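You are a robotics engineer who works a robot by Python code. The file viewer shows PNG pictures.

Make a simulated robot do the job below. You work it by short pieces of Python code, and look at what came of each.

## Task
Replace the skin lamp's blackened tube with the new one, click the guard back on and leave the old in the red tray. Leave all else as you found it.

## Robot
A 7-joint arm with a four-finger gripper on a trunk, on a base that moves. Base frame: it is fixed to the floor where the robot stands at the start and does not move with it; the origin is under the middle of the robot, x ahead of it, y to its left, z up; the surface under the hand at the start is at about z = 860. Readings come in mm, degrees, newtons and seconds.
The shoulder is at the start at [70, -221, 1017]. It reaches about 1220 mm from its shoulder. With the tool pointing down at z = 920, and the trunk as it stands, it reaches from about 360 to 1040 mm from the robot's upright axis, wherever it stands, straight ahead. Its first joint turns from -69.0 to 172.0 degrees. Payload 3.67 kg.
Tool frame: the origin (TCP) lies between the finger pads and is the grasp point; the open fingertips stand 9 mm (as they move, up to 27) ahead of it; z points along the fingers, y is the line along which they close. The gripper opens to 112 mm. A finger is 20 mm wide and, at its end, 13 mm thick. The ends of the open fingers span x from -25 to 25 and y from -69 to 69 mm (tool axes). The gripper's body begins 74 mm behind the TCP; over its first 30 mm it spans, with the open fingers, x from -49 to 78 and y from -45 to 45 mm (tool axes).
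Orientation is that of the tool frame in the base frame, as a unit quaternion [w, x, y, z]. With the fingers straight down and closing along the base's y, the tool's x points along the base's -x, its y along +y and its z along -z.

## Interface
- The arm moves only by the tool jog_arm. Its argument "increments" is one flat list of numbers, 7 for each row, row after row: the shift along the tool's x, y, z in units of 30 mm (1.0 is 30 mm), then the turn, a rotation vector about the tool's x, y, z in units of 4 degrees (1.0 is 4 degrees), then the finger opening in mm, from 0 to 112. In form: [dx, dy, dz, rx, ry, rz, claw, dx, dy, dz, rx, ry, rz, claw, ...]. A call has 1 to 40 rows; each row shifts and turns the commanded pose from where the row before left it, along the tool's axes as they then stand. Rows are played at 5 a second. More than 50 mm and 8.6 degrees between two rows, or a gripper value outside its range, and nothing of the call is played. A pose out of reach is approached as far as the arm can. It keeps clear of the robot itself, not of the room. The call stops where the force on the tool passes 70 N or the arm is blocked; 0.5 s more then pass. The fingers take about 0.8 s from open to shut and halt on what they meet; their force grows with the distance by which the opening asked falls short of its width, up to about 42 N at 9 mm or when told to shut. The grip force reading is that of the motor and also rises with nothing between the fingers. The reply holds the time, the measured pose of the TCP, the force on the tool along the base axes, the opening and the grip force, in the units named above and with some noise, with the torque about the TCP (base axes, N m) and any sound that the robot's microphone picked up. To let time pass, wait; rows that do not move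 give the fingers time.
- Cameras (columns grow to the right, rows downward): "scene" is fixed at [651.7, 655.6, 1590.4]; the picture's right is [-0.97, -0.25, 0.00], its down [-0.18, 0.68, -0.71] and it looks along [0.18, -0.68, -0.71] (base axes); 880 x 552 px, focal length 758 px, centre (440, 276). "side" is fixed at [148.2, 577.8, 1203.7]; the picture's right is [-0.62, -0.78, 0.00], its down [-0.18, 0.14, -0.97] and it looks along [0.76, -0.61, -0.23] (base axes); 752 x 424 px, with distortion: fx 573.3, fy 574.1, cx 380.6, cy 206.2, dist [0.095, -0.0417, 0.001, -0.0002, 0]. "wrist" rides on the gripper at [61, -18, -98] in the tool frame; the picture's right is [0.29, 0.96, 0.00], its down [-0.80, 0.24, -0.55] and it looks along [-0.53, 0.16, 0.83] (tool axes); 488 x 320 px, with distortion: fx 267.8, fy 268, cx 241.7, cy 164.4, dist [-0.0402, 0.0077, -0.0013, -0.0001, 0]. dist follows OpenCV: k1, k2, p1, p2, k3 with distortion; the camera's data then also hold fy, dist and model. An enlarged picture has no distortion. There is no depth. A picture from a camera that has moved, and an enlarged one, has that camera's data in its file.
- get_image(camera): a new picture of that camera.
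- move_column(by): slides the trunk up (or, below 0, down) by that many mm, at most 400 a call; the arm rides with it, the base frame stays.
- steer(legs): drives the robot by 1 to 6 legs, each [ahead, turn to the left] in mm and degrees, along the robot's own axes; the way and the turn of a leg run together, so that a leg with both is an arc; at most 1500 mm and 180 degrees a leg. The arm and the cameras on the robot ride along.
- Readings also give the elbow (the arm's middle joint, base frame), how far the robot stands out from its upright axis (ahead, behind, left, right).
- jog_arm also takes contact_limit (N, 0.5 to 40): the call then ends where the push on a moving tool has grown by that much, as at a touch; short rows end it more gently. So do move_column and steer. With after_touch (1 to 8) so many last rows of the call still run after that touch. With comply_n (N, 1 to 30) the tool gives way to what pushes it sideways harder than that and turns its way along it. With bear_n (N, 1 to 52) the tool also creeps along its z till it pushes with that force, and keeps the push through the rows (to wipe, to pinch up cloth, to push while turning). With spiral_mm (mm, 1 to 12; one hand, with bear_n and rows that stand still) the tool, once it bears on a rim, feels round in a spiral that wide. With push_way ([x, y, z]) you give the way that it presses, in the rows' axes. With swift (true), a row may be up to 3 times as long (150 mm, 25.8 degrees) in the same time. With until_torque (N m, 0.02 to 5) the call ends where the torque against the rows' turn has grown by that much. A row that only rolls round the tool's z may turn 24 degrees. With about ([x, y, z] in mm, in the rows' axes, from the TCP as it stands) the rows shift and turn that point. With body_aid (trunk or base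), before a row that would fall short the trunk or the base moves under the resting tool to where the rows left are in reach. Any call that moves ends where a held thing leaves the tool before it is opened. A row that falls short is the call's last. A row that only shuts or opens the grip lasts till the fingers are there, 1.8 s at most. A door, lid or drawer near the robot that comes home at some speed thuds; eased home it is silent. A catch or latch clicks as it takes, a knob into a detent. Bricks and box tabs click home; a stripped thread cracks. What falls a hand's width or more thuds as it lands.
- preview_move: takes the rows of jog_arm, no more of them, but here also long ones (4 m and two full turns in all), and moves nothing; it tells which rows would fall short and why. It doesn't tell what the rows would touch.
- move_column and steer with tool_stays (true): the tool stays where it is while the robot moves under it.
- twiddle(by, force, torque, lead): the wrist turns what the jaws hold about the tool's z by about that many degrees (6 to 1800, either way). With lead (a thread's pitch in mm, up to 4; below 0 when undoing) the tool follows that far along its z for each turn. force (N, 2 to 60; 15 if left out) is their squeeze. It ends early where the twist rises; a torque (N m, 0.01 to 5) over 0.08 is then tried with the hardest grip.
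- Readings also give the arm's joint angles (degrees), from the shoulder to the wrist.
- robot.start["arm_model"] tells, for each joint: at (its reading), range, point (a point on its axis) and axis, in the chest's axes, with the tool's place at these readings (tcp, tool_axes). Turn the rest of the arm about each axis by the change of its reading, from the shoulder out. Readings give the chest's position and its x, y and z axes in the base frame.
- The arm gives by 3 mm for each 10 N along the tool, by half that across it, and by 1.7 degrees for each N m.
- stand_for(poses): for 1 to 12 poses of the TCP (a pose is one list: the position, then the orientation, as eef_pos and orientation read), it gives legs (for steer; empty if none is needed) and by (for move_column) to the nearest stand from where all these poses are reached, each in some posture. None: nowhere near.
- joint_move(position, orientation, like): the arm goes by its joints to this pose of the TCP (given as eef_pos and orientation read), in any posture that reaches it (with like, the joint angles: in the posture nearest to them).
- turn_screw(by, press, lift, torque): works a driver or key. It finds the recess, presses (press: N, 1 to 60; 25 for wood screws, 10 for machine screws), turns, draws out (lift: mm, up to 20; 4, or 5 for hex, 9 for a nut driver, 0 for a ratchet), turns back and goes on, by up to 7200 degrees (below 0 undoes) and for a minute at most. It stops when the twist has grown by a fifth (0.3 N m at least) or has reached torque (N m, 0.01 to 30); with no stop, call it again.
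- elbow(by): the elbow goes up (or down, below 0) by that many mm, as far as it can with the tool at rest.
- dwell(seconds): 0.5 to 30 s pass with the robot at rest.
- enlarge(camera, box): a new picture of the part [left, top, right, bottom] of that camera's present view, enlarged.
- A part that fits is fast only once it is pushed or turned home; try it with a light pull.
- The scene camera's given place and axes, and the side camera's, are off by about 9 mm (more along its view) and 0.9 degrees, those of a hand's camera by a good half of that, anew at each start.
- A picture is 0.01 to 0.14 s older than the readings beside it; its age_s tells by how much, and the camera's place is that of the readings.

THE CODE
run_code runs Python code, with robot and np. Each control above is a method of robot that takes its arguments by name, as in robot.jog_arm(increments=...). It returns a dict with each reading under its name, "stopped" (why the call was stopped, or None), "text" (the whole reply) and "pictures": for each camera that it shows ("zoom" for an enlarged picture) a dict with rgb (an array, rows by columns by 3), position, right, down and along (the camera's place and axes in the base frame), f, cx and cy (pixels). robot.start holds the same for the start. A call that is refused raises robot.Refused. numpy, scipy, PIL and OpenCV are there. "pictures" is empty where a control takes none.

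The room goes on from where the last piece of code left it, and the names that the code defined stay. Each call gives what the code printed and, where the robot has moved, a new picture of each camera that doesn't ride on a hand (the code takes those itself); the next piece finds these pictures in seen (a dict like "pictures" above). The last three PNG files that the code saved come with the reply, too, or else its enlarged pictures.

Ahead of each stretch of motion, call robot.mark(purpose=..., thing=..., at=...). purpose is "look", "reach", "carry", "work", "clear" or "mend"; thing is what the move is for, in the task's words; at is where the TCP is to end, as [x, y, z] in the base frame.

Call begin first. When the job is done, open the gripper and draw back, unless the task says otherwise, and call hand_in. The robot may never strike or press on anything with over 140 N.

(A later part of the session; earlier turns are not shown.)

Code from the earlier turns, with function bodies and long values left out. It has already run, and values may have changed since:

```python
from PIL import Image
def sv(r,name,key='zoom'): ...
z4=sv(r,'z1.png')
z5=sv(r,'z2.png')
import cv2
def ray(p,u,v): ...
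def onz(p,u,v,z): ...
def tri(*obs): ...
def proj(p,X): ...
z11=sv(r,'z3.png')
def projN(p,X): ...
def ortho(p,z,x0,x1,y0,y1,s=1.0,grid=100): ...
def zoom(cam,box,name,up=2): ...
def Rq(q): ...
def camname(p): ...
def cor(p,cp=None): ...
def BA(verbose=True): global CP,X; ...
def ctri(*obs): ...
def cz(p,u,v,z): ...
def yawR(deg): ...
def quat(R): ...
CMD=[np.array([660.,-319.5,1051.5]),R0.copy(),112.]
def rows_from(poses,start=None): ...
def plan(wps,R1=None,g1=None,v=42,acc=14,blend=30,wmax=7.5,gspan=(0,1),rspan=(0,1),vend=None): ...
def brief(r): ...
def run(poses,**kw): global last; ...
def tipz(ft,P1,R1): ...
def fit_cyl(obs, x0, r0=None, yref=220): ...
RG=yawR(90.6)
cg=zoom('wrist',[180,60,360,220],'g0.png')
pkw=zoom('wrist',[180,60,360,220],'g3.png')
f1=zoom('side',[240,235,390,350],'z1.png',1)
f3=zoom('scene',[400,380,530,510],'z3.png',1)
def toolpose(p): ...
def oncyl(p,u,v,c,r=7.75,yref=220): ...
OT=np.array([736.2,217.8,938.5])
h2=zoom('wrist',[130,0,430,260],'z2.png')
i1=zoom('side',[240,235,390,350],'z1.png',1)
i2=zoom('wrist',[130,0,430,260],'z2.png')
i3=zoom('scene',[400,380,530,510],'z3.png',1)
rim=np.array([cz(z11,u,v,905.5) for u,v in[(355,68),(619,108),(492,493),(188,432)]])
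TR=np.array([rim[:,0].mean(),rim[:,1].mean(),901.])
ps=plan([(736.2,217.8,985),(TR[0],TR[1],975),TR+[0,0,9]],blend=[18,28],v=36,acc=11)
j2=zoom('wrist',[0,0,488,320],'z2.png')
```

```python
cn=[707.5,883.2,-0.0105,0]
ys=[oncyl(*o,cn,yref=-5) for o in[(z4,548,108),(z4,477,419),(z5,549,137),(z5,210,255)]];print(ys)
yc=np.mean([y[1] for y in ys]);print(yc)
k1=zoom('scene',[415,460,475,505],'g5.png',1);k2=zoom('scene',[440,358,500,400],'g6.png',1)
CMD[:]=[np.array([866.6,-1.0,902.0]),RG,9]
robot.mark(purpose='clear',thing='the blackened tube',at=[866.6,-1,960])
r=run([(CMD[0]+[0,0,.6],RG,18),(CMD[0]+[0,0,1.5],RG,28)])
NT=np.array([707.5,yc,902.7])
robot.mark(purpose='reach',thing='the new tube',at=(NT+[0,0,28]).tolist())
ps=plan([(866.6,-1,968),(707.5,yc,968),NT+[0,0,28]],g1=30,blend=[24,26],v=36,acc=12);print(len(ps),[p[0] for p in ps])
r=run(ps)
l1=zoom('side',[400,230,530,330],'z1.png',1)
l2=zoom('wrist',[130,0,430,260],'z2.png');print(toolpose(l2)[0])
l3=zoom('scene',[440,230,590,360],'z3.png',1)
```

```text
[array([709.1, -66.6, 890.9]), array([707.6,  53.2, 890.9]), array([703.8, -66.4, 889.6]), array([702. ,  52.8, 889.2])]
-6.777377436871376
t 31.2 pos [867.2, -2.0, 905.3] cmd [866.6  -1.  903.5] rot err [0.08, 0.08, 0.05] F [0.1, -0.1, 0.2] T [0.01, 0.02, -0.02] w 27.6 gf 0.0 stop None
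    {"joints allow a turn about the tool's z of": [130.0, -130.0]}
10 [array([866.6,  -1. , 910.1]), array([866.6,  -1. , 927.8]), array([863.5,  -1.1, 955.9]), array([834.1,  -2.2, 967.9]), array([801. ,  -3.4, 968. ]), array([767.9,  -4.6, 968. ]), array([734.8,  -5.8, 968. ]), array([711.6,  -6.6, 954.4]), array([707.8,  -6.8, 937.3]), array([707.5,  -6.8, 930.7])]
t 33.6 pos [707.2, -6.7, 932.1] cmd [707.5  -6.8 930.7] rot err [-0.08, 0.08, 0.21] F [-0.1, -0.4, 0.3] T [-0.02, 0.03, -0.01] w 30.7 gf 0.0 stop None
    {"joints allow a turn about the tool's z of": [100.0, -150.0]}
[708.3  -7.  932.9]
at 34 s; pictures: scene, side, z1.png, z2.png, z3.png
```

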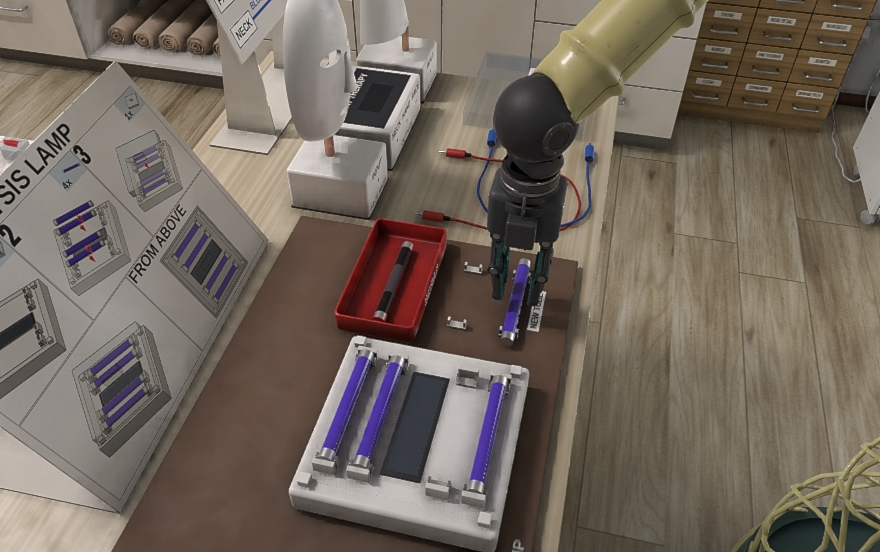

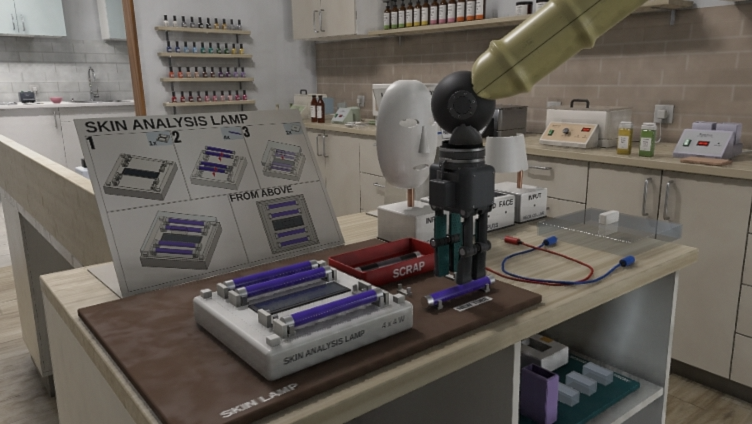

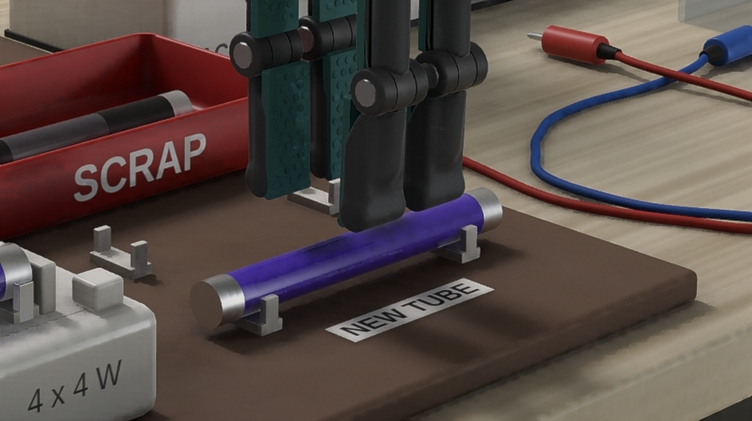

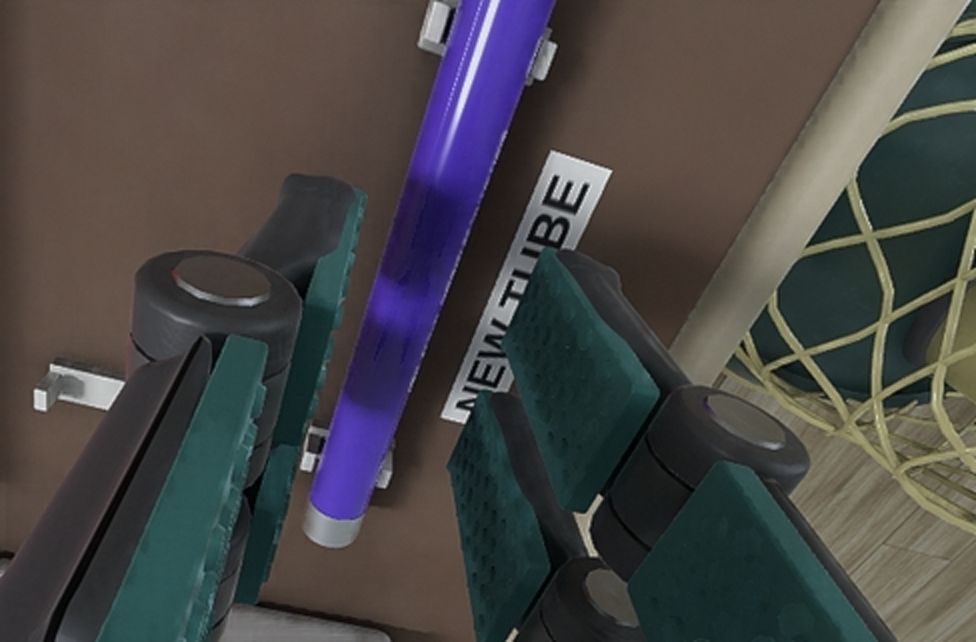

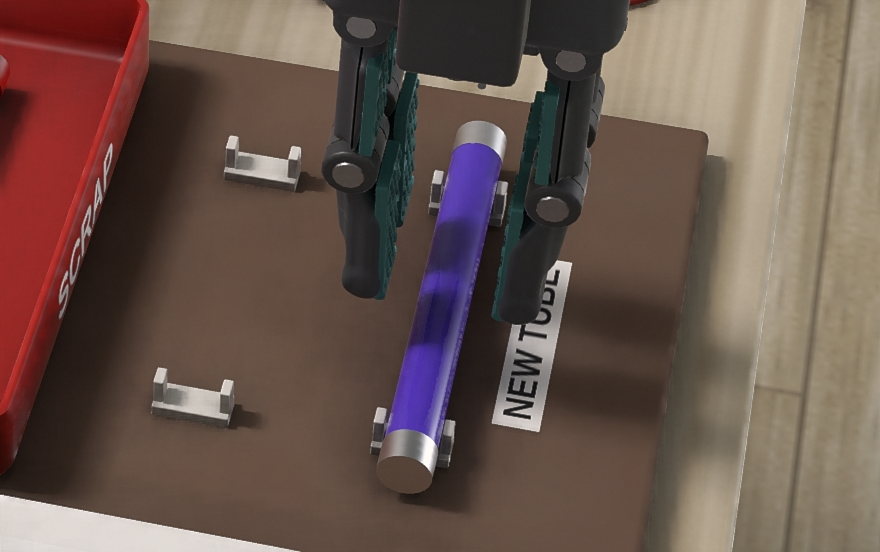

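```python
print(oncyl(l2,333,519,cn,yref=-5),cz(l2,552,150,871.3),X['lab1'],cz(l2,612,171,871.3),X['lab2'],cz(l2,442,416,871.3),X['lab4'])
CMD[0]=np.array([707.8,-6.9,932.0])
NT=np.array([707.5,-6.9,903.4])
r=run(plan([NT],g1=25,v=10,acc=5)+[(NT,RG,8.3)])
Pn=np.array(last['eef_pos'])
m1=zoom('side',[400,230,530,330],'z1.png',1)
m2=zoom('wrist',[130,0,430,260],'z2.png');print(toolpose(m2)[0])
m4=zoom('wrist',[160,200,280,290],'z3.png')
```

```text
[708.9  51.8 890.7] [688.6 -43.2 871.3] [687.4 -41.6 871.3] [674.8 -43.1 871.3] [673.4 -41.9 871.3] [687.6  26.  871.3] [686.7  27.8 871.3]
t 35.9 pos [708.0, -7.0, 904.2] cmd [707.5  -6.9 903.4] rot err [0.0, -0.16, -0.03] F [3.3, -0.4, 0.7] T [-0.06, -0.03, 0.01] w 15.3 gf 25.8 stop None
    {"joints allow a turn about the tool's z of": [100.0, -150.0]}
[708.   -7.  905.6]
at 36 s; pictures: scene, side, z1.png, z2.png, z3.png
```

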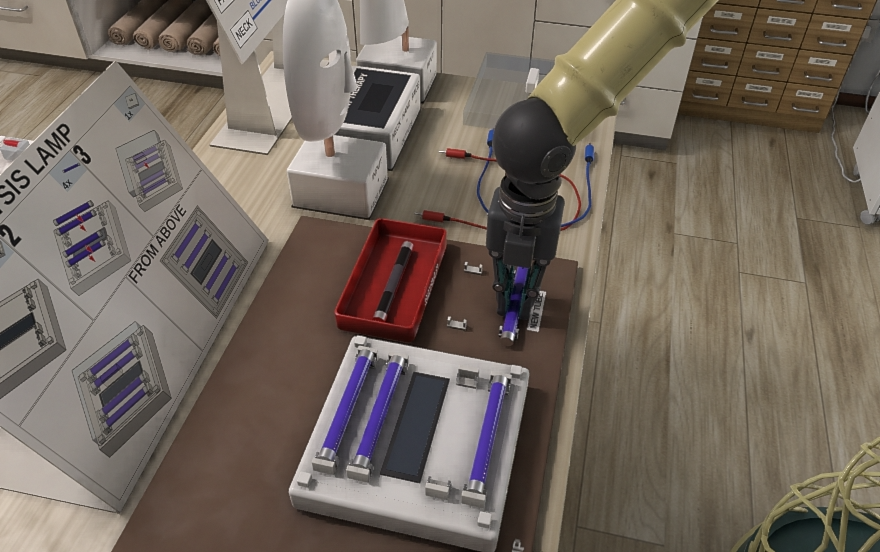

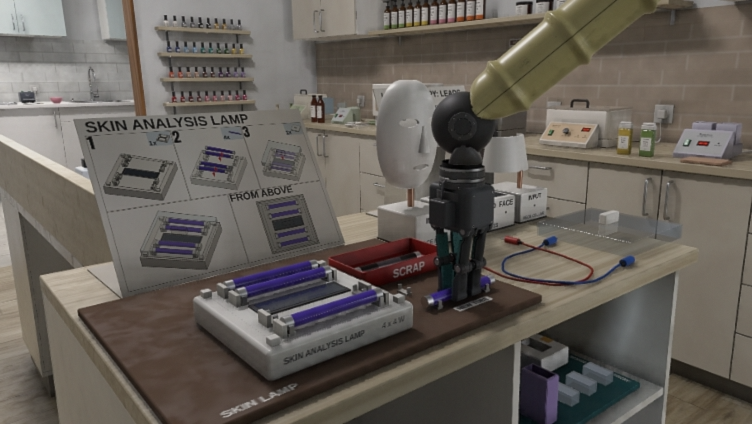

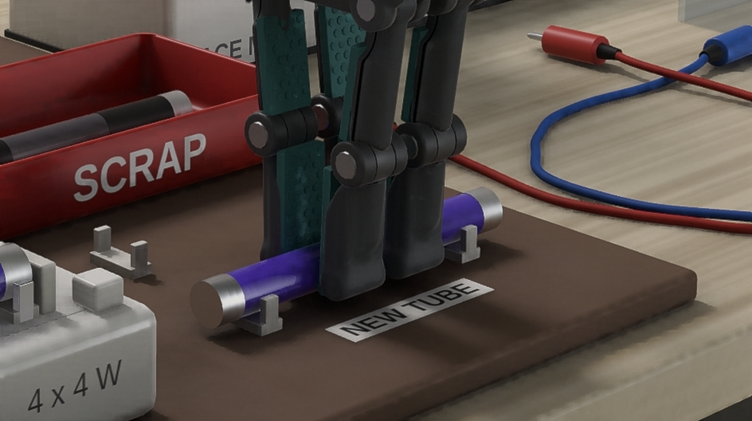

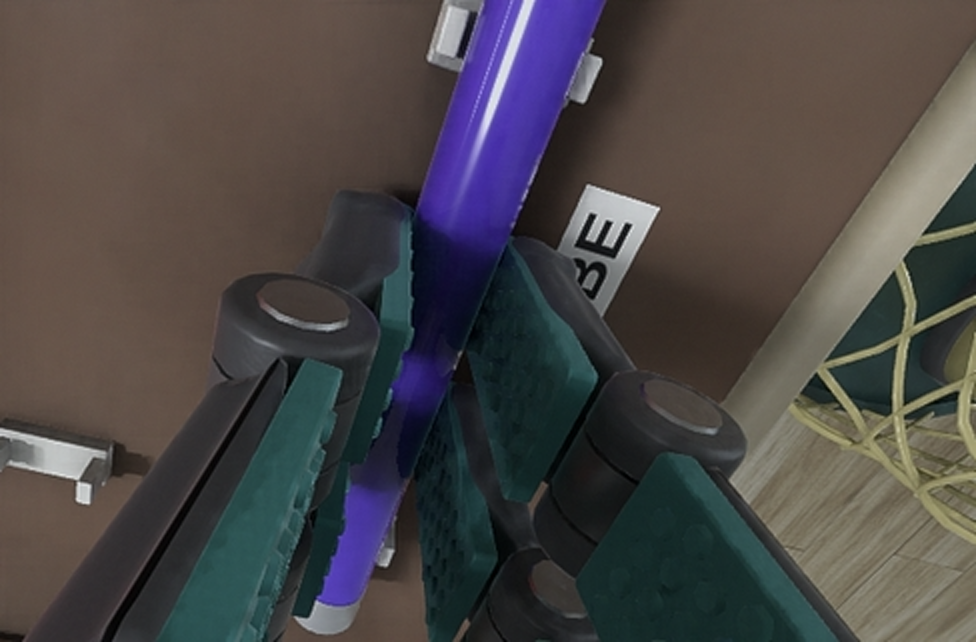

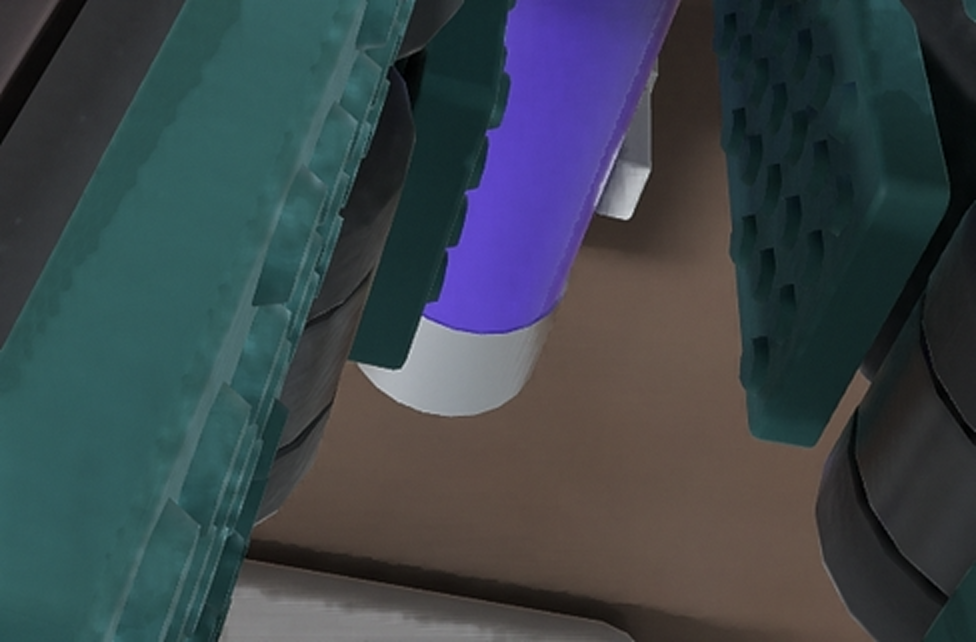

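```python
CMD[0]=np.array([707.7,-7.0,904.3])
ST=np.array([736.0,217.9,940.8])
robot.mark(purpose='carry',thing='the new tube',at=(ST+[0,0,17]).tolist())
ps=plan([(707.7,-7,985),(736,217.9,985),ST+[0,0,17]],blend=[26,20],v=34,acc=10);print(len(ps),[p[0] for p in ps])
r=run(ps)
n1=zoom('side',[240,235,390,350],'z1.png',1)
n3=zoom('scene',[400,380,530,510],'z2.png',1)
n2=zoom('wrist',[130,0,430,260],'g7.png');print(toolpose(n2)[0])
Image.fromarray(np.vstack([i1['rgb'],n1['rgb']])).save('z1.png')
Image.fromarray(np.hstack([i3['rgb'][:,200:620],n3['rgb'][:,200:620]])).save('z2.png')
Image.fromarray(n2['rgb']).save('z3.png')
```

```text
13 [array([707.7,  -7. , 909.9]), array([707.7,  -7. , 925. ]), array([707.7,  -7. , 949.4]), array([708.9,   2.4, 978.3]), array([712.7,  32.9, 985. ]), array([716.7,  64.6, 985. ]), array([720.7,  96.3, 985. ]), array([724.7, 128. , 985. ]), array([728.7, 159.7, 985. ]), array([732.7, 191.4, 985. ]), array([735.4, 213.3, 977.6]), array([736. , 217.6, 963.4]), array([736. , 217.9, 957.8])]
t 38.8 pos [735.4, 217.2, 957.9] cmd [736.  217.9 957.8] rot err [0.0, 0.0, -0.03] F [0.5, -0.1, -0.6] T [0.0, -0.04, -0.01] w 15.3 gf 25.0 stop None
    {"joints allow a turn about the tool's z of": [30.0, -150.0]}
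[736.2 218.  957.6]
at 39 s; pictures: scene, side, z1.png, z2.png, z3.png
```

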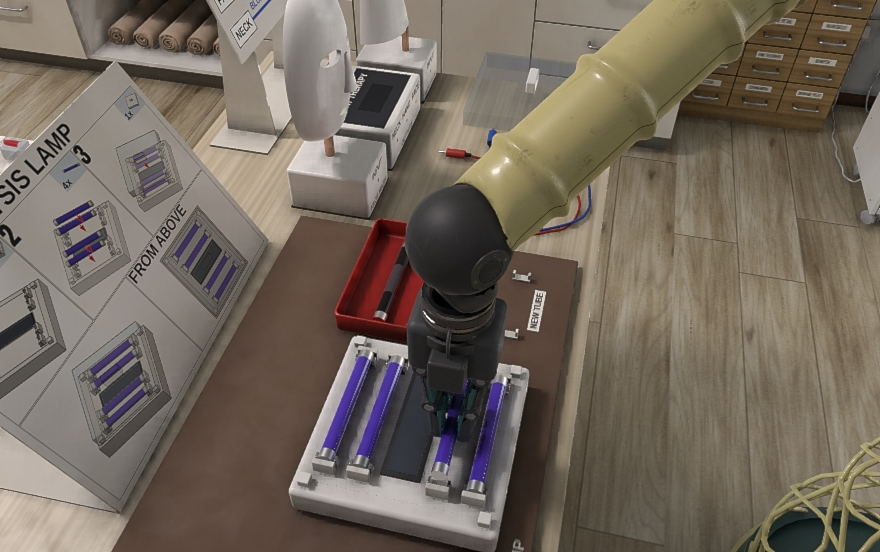

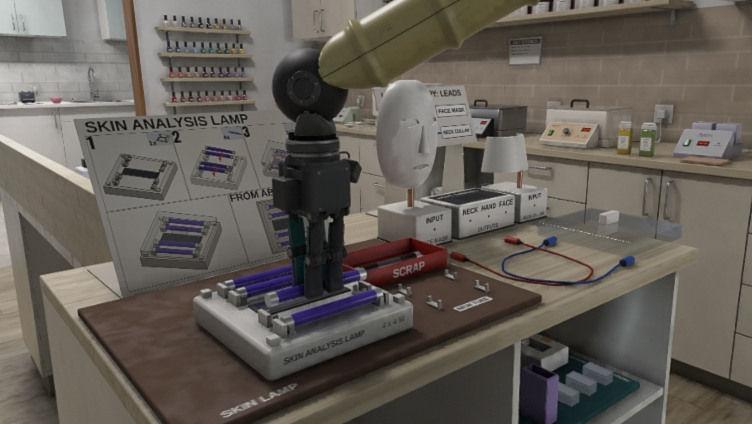

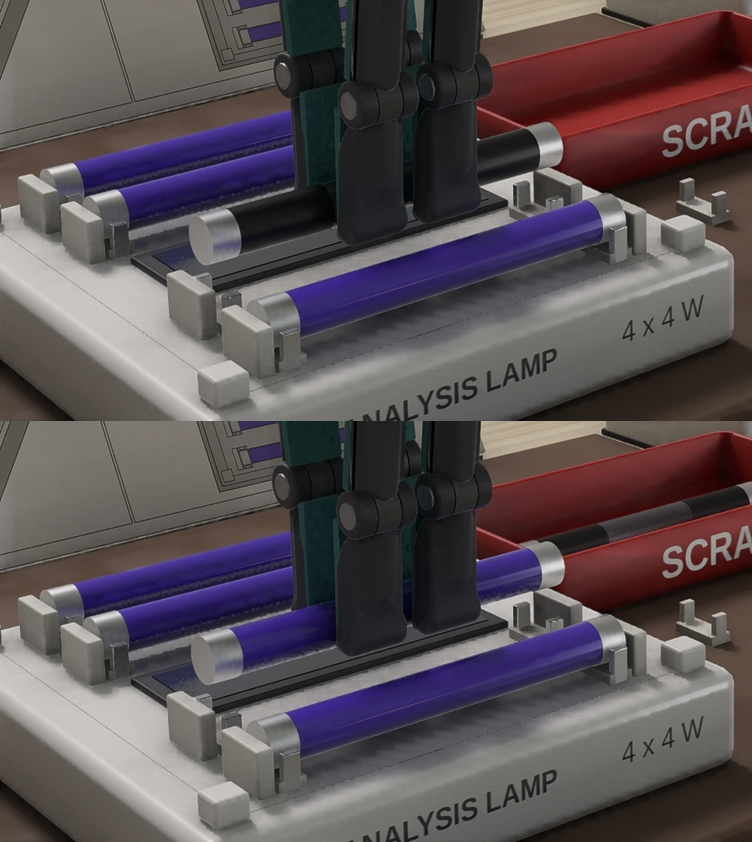

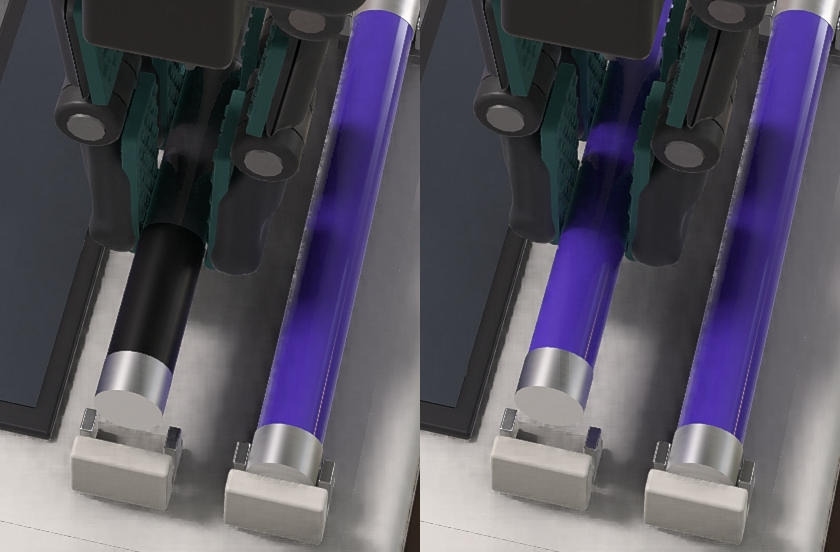

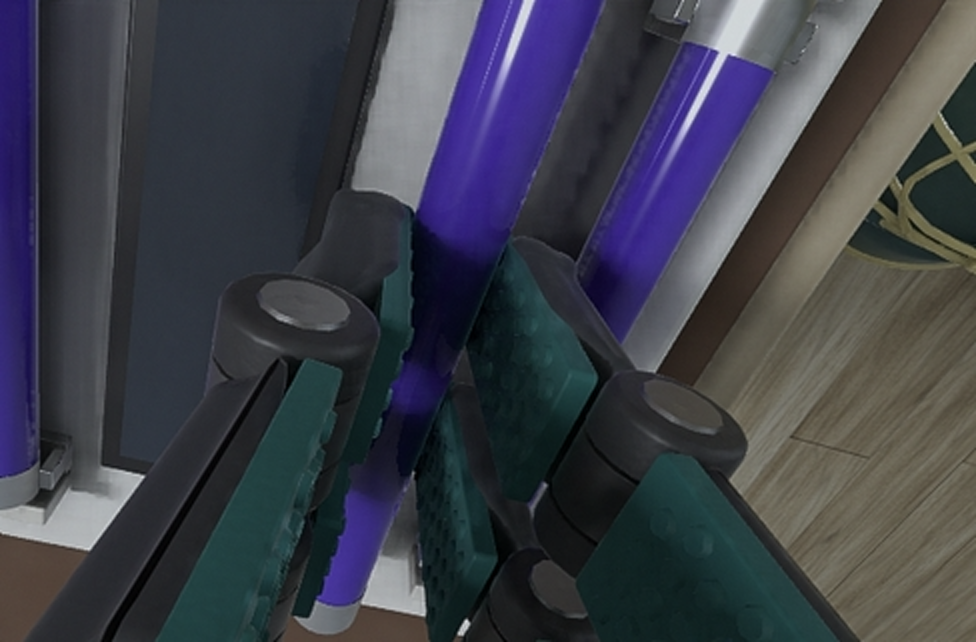

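```python
a=ctri((f3,330,391),(f1,228,257))[0];b=ctri((i3,332,351),(i1,226,208))[0];c=ctri((n3,333,347),(n1,228,207))[0]
print(a,b-a,c-a)
print(ctri((n3,329,406),(n1,203,240)),X['stop2'])
def crop(p,x,y,w=70,h=50,s=5): return cv2.resize(p['rgb'][y-h:y+h,x-w:x+w],None,fx=s/2,fy=s/2,interpolation=cv2.INTER_CUBIC)
Image.fromarray(np.vstack([np.hstack([crop(f1,220,280),crop(i1,220,231),crop(n1,220,231)]),np.hstack([crop(f1,545,188),crop(i1,545,143),crop(n1,545,143)])])).save('z1.png')
for pt in[(735.4,278,919.2),(736.8,158,919.2)]: print(proj(cor(f1),pt),proj(cor(f1),np.array(pt)+[0,0,17]))
Image.fromarray(np.hstack([k1['rgb'][:,100:780],k2['rgb'][:,100:780]])).save('z2.png')
```

```text
[737.  277.9 926.7] [-0.3 -0.2 17. ] [-0.3 -1.  17.2]
(array([735.1, 287.1, 935.8]), [0.1, 0.1]) [735.3 292.4 923.2]
[230.1 281. ] [227.5 231.9]
[526.6 193.5] [525.7 148.7]
at 39 s; pictures: z1.png, z2.png
```

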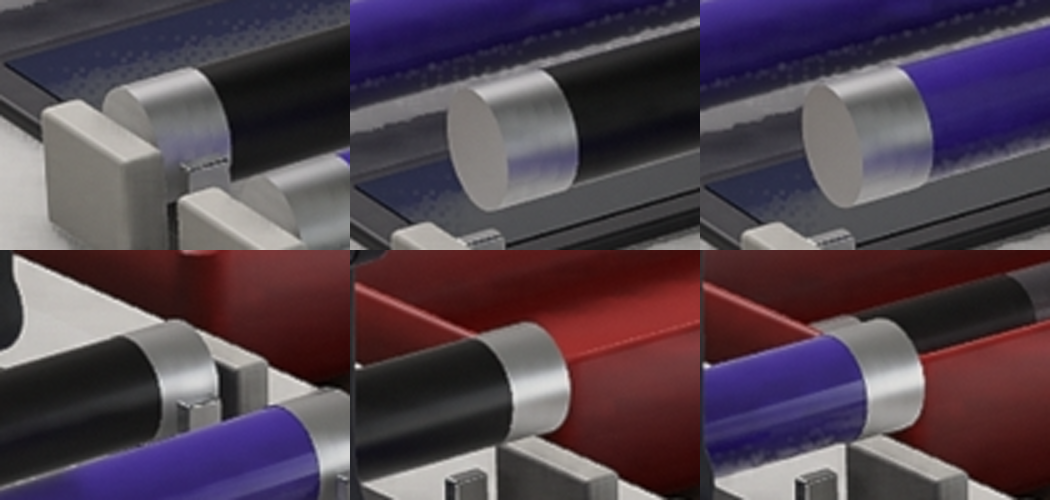

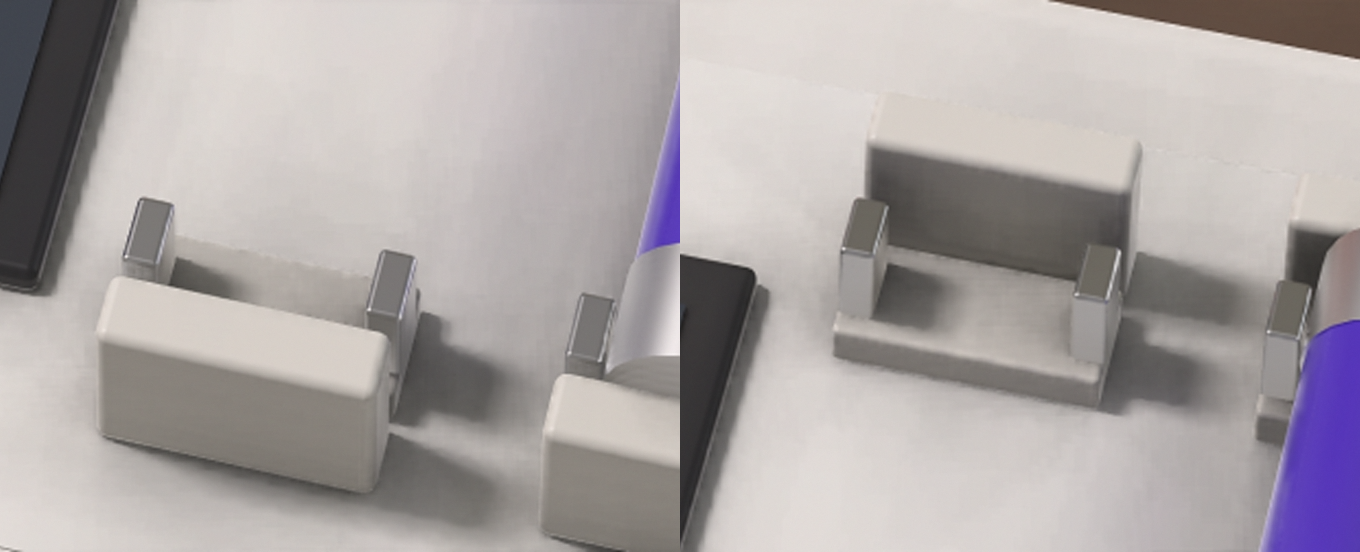

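```python
ST=CMD[0]+[0.3,0.9,-17.2]
robot.mark(purpose='work',thing='the new tube',at=ST.tolist())
ps=[(ST+[0,0,dz],RG,8.3) for dz in(15,11.5,8.5,6,4,2.5,1.2,0,-1,-2,-3,-4,-5,-6,-7)]
r=run(ps,contact_limit=16);print(r['text'])
o1=zoom('side',[240,235,390,350],'z1.png',1)
o3=zoom('scene',[400,380,530,510],'z2.png',1)
o2=zoom('wrist',[130,0,430,260],'z3.png');print(toolpose(o2)[0])
```

```text
t 42.5 pos [735.4, 218.7, 941.3] cmd [735.4 218.7 941.3] rot err [0.0, 0.0, 0.0] F [1.0, -0.9, 1.9] T [0.04, -0.04, -0.02] w 15.3 gf 25.2 stop stopped in row 15: the force on the tool changed by as much as was asked; the commanded pose now lies on the row's line, as far along as the tool got
    {"joints allow a turn about the tool's z of": [20.0, -150.0], 'heard': 'snap', 'stopped in row 15': "the force on the tool changed by as much as was asked; the commanded pose now lies on the row's line, as far along as the tool got"}
time_s: 42.5
eef_pos: [735.4, 218.7, 941.3]
orientation: [-0.001, 0.711, -0.704, 0.001]
wrist_force: [1.0, -0.9, 1.9]
torque: [0.04, -0.04, -0.02]
gripper_width: 15.3
grasp_force: 25.2
joint angles: [137.1, -11.3, 39.6, 80.4, -21.8, -60.8, -42.6]
elbow: [436.1, -97.0, 1366.5]
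joints allow a turn about the tool's z of: [20.0, -150.0]
trunk travel left (down, up): [-465.0, 375.0]
robot x, y, heading: [0.8, 0.0, -0.1]
stands out: [803.0, 280.0, 300.0, 300.0]
chest position: [0.6, -0.1, 1016.5]
chest axes: [[1.0, -0.0001, -0.0002], [0.0001, 1.0, 0.0001], [0.0002, -0.0001, 1.0]]
heard: snap
stopped in row 15: the force on the tool changed by as much as was asked; the commanded pose now lies on the row's line, as far along as the tool got
[736.1 218.5 942.4]
at 43 s; pictures: scene, side, z1.png, z2.png, z3.png
```

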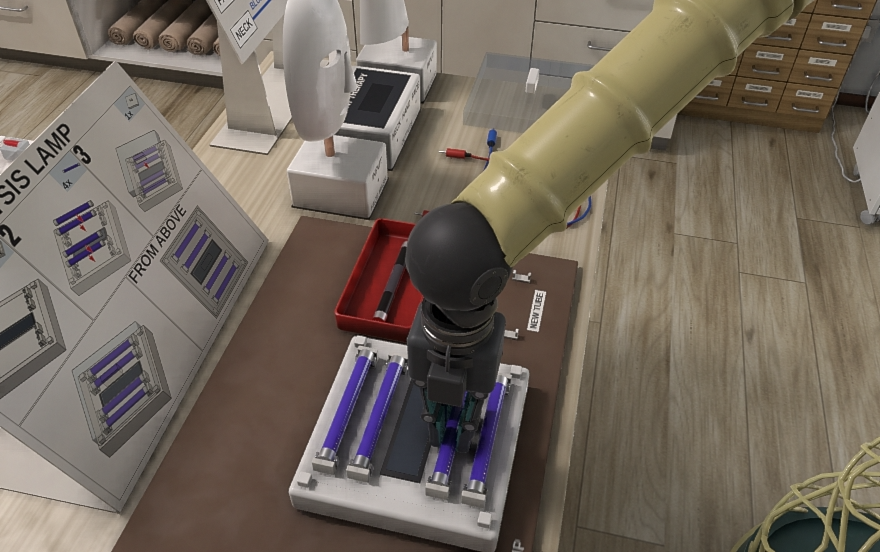

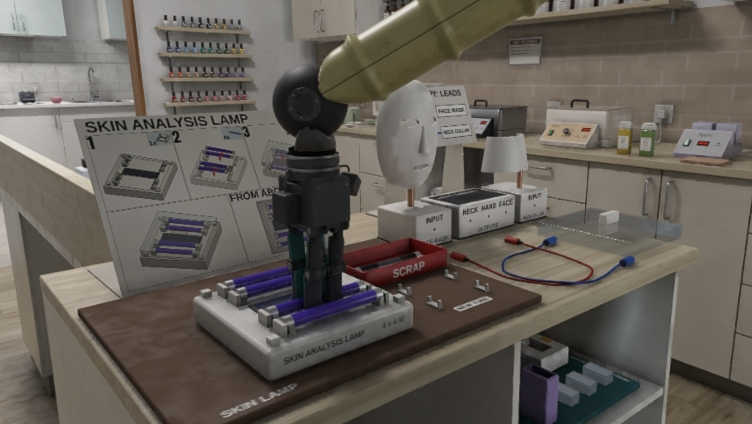

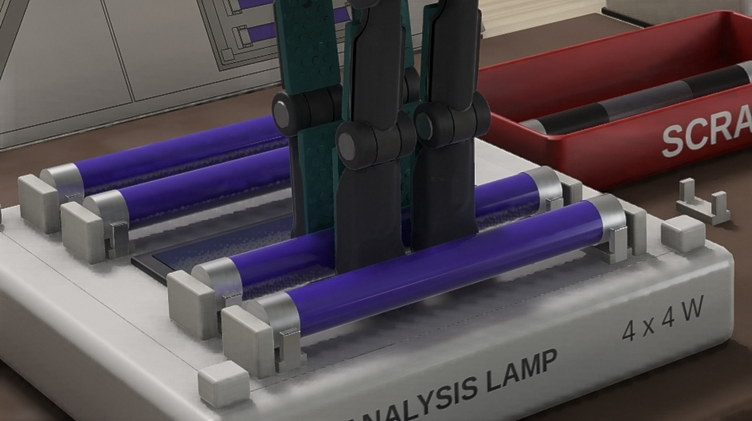

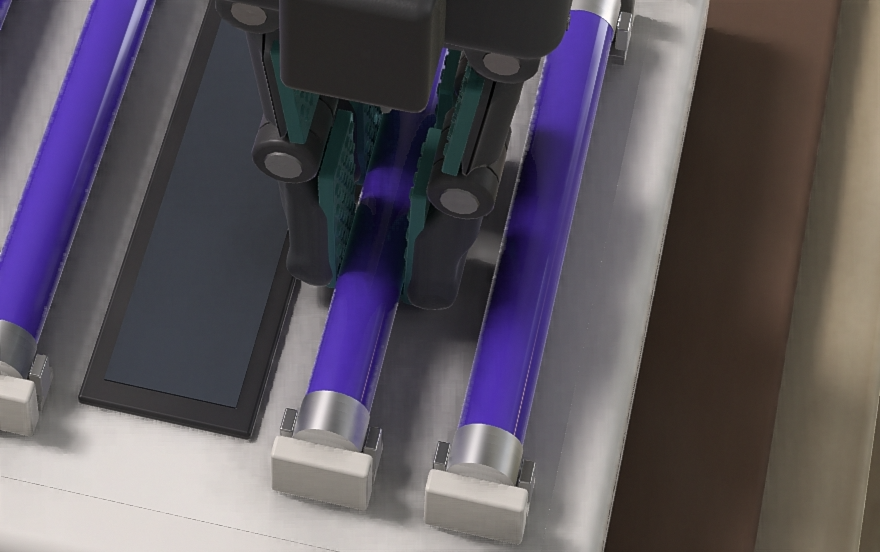

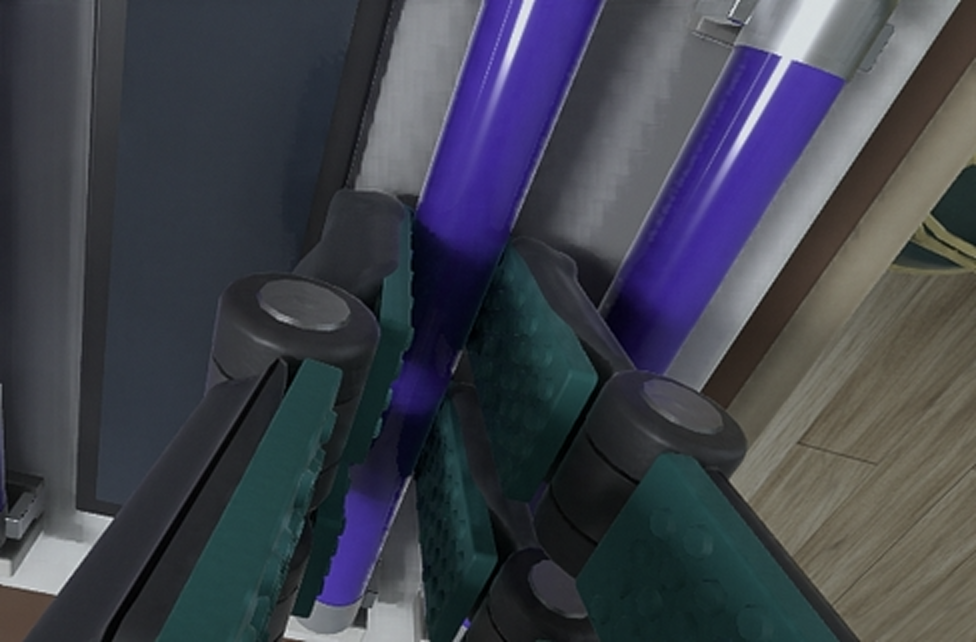

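```python
CMD[:]=[np.array([ST[0],ST[1],941.0]),RG,8.3]
robot.mark(purpose='work',thing='the new tube',at=(CMD[0]+[0,0,1.7]).tolist())
p=CMD[0].copy()
r=run([(p+[0,0,.9],RG,8.3),(p+[0,0,1.7],RG,8.3),(p+[0,0,1.7],RG,8.3),(p+[0,0,1.7],RG,8.3)])
q1=zoom('side',[240,235,390,350],'z1.png',1)
```

```text
t 43.4 pos [735.4, 218.7, 941.3] cmd [736.3 218.8 942.7] rot err [0.0, -0.16, -0.03] F [3.3, 1.4, -0.6] T [0.03, -0.1, -0.01] w 15.3 gf 25.8 stop None
    {'mean force': [3.19, 0.79, -1.54], "joints allow a turn about the tool's z of": [20.0, -150.0]}
at 43 s; pictures: scene, side, z1.png
```

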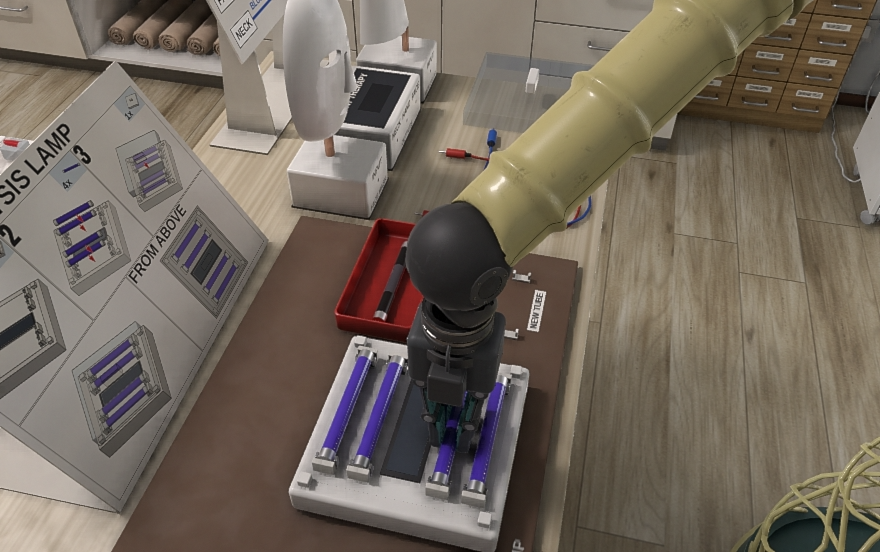

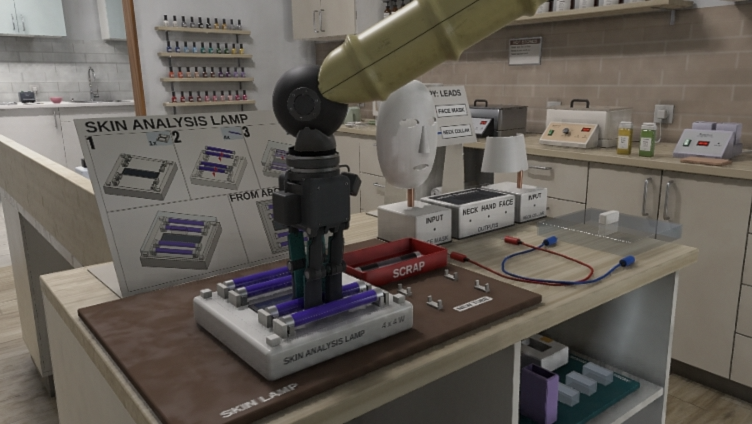

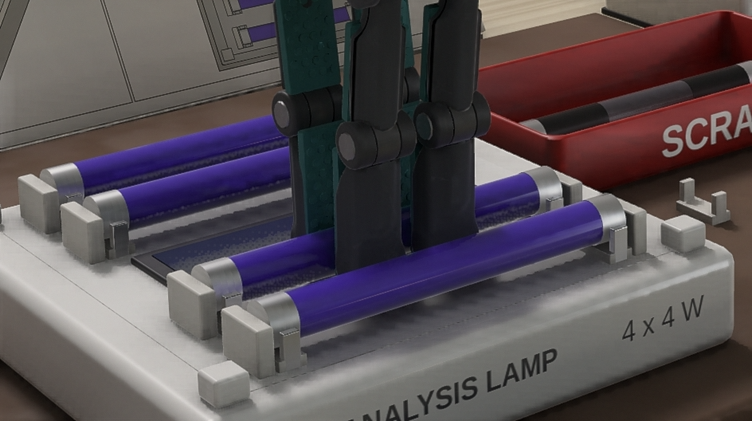

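```python
p=CMD[0]+[0,0,1.0]
robot.mark(purpose='work',thing='the new tube',at=p.tolist())
r=run([(p,RG,8.3)]*3)
q1=zoom('side',[240,235,390,350],'z1.png',1)
pk2=zoom('side',[530,180,700,275],'z2.png',1)
```

```text
t 44.1 pos [735.3, 218.7, 941.3] cmd [736.3 218.8 943.7] rot err [0.0, -0.16, -0.03] F [4.0, -0.5, -3.4] T [0.03, -0.12, -0.03] w 15.3 gf 24.9 stop None
    {'mean force': [3.22, -1.08, -3.4], "joints allow a turn about the tool's z of": [20.0, -150.0]}
at 44 s; pictures: scene, side, z1.png, z2.png
```

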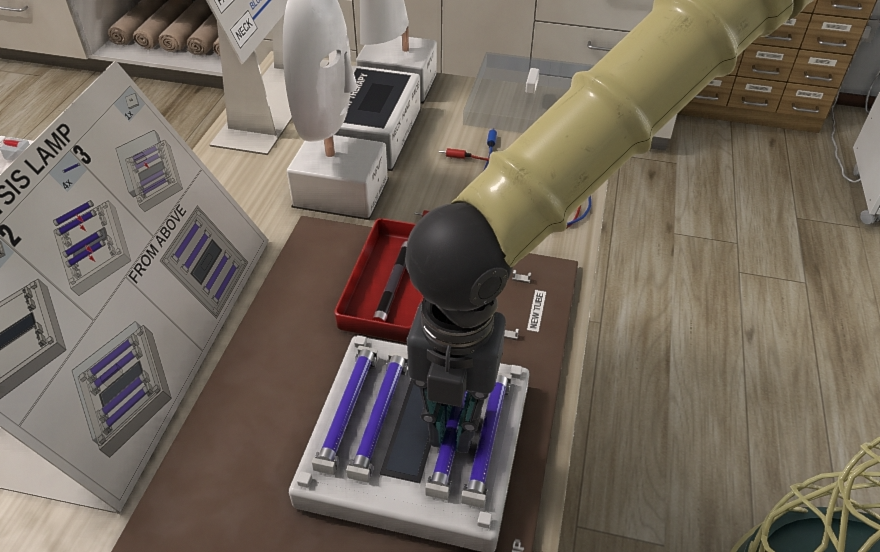

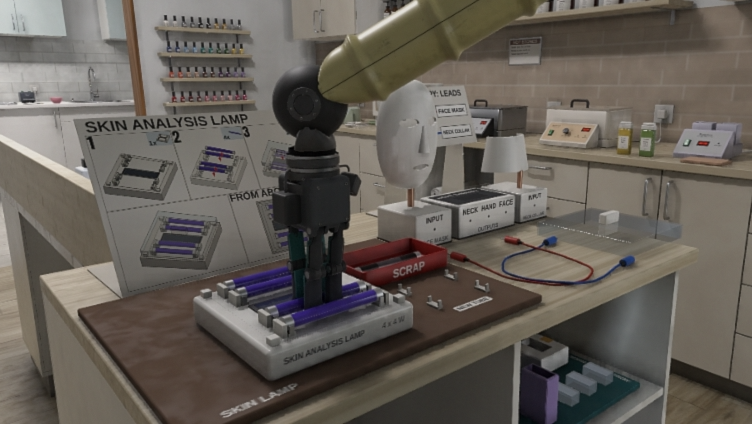

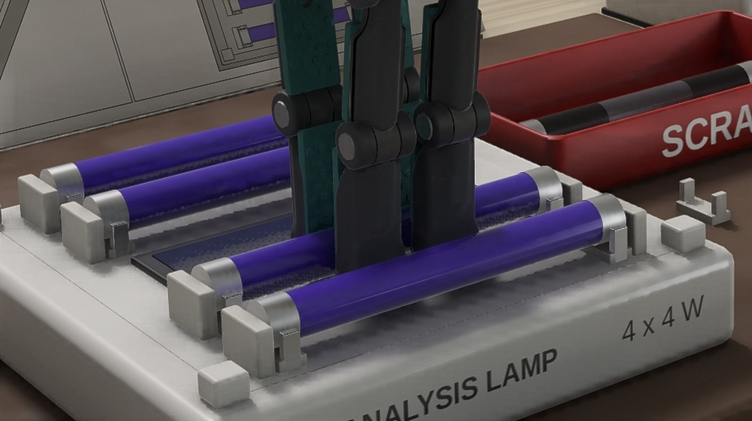

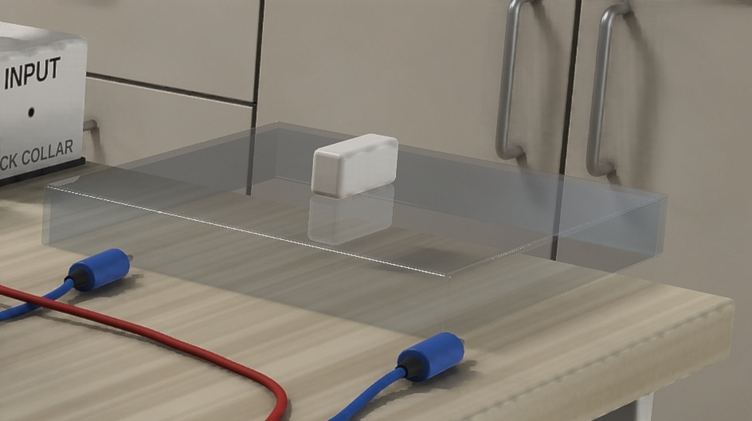

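```python
robot.mark(purpose='clear',thing='the new tube',at=[736.3,218.8,990])
r=run([(CMD[0],RG,23)])
GP=np.array([768.7,-504.5,917.8])
robot.mark(purpose='reach',thing="the guard's handle",at=GP.tolist())
ps=plan([(736.3,218.8,1005),(GP[0],GP[1],990),GP+[0,0,8]],g1=34,blend=[32,30],gspan=(.1,.6));print(len(ps),[p[0] for p in ps[:4]],[p[0] for p in ps[-5:]])
r=run(ps)
s2=zoom('wrist',[180,60,360,220],'z2.png');print(toolpose(s2)[0],toolpose(pkw)[0],toolpose(cg)[0])
s3=zoom('scene',[405,350,525,515],'z3.png',1)
s1=zoom('side',[530,180,700,275],'z1.png',1)
```

```text
t 45.5 pos [735.4, 218.6, 940.9] cmd [736.3 218.8 943.7] rot err [0.0, -0.16, -0.03] F [0.3, -1.0, -0.6] T [0.02, -0.01, -0.02] w 22.8 gf 0.2 stop None
    {'mean force': [1.08, 0.06, -0.36], "joints allow a turn about the tool's z of": [20.0, -150.0]}
23 [array([736.3, 218.8, 951.8]), array([736.3, 218.8, 973.5]), array([ 737.2,  199.7, 1000.2]), array([ 739. ,  159.5, 1003.8])] [array([ 766.2, -449.7,  991.1]), array([ 768. , -489.5,  986.4]), array([ 768.7, -504. ,  955.6]), array([ 768.7, -504.5,  933.9]), array([ 768.7, -504.5,  925.8])]
t 51.3 pos [768.4, -502.3, 926.0] cmd [ 768.7 -504.5  925.8] rot err [0.0, 0.0, 0.05] F [0.8, 0.0, 0.4] T [0.02, 0.01, -0.03] w 34.8 gf 0.0 stop None
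    {"joints allow a turn about the tool's z of": [320.0, -100.0]}
[ 768.9 -502.5  926.3] [ 767.9 -505.4  918. ] [775.9 217.9 965.3]
at 51 s; pictures: scene, side, z2.png, z3.png, z1.png
```

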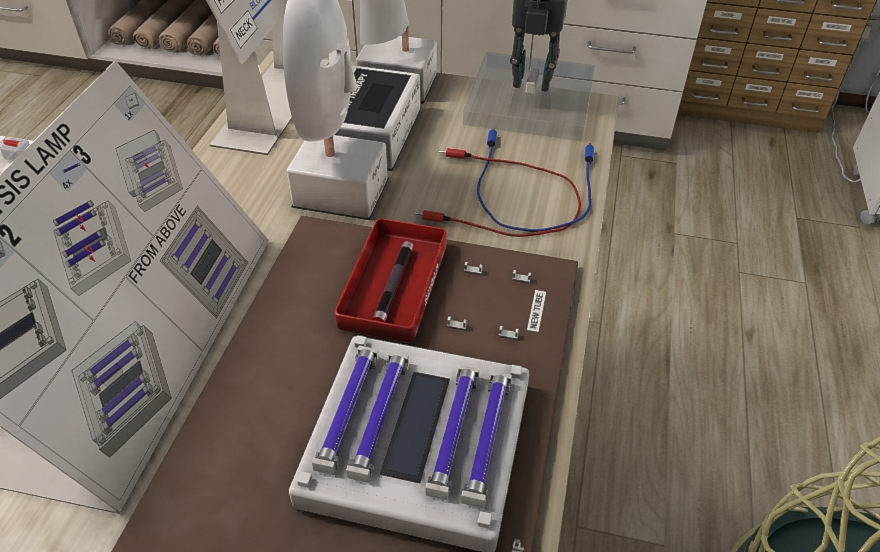

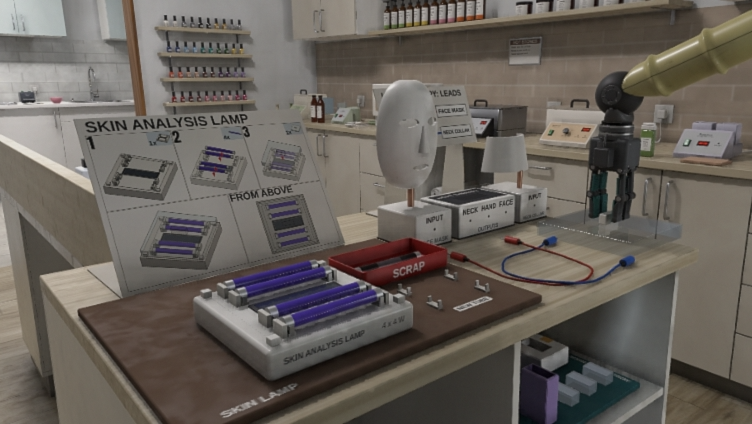

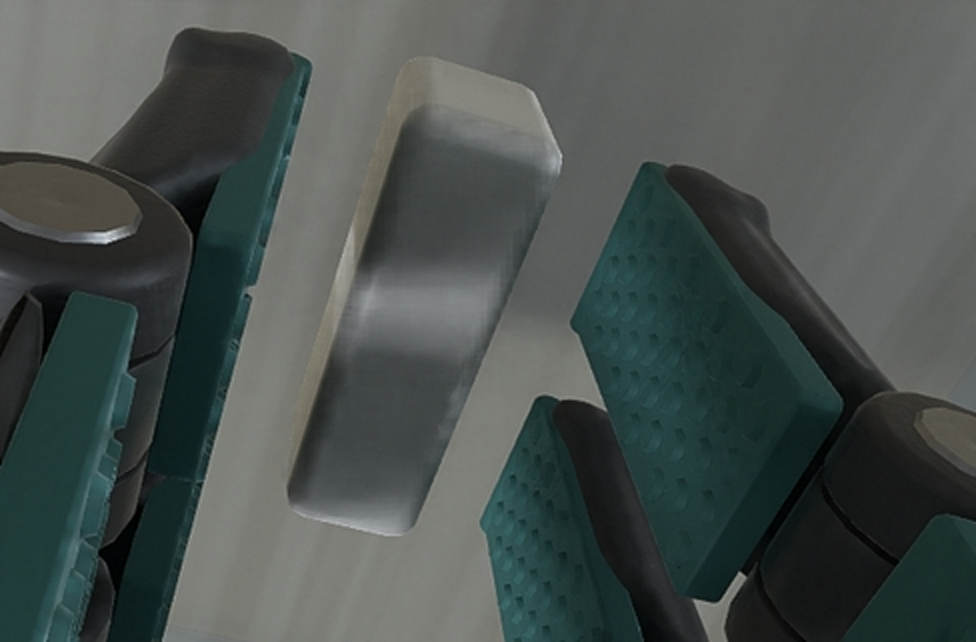

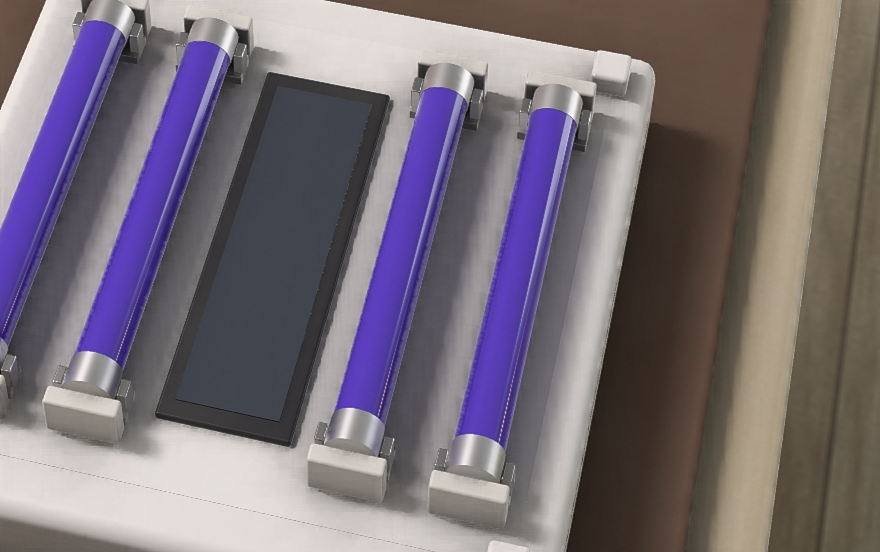

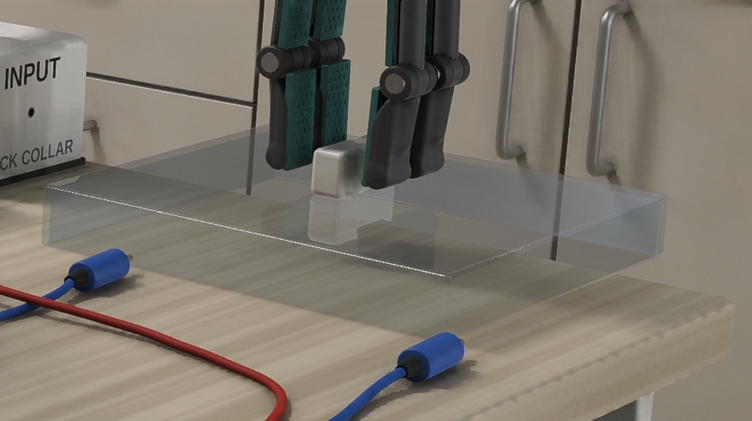

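```python
p=np.array([768.4,-506.9,917.7])
r=run(plan([p],g1=28,v=5,acc=4)+[(p,RG,4)])
t2=zoom('wrist',[180,60,360,220],'z2.png');print(toolpose(t2)[0])
Image.fromarray(np.hstack([cg['rgb'][:,200:750],t2['rgb'][:,200:750]])).save('z2.png')
t1=zoom('side',[530,180,700,275],'z1.png',1)
```

```text
t 53.2 pos [766.8, -505.4, 919.3] cmd [ 768.4 -506.9  917.7] rot err [0.16, 0.16, 0.05] F [-1.1, 1.3, 2.3] T [-0.17, -0.01, -0.01] w 15.9 gf 42.3 stop None
    {"joints allow a turn about the tool's z of": [320.0, -100.0]}
[ 768.7 -505.7  918.8]
at 53 s; pictures: scene, side, z2.png, z1.png
```

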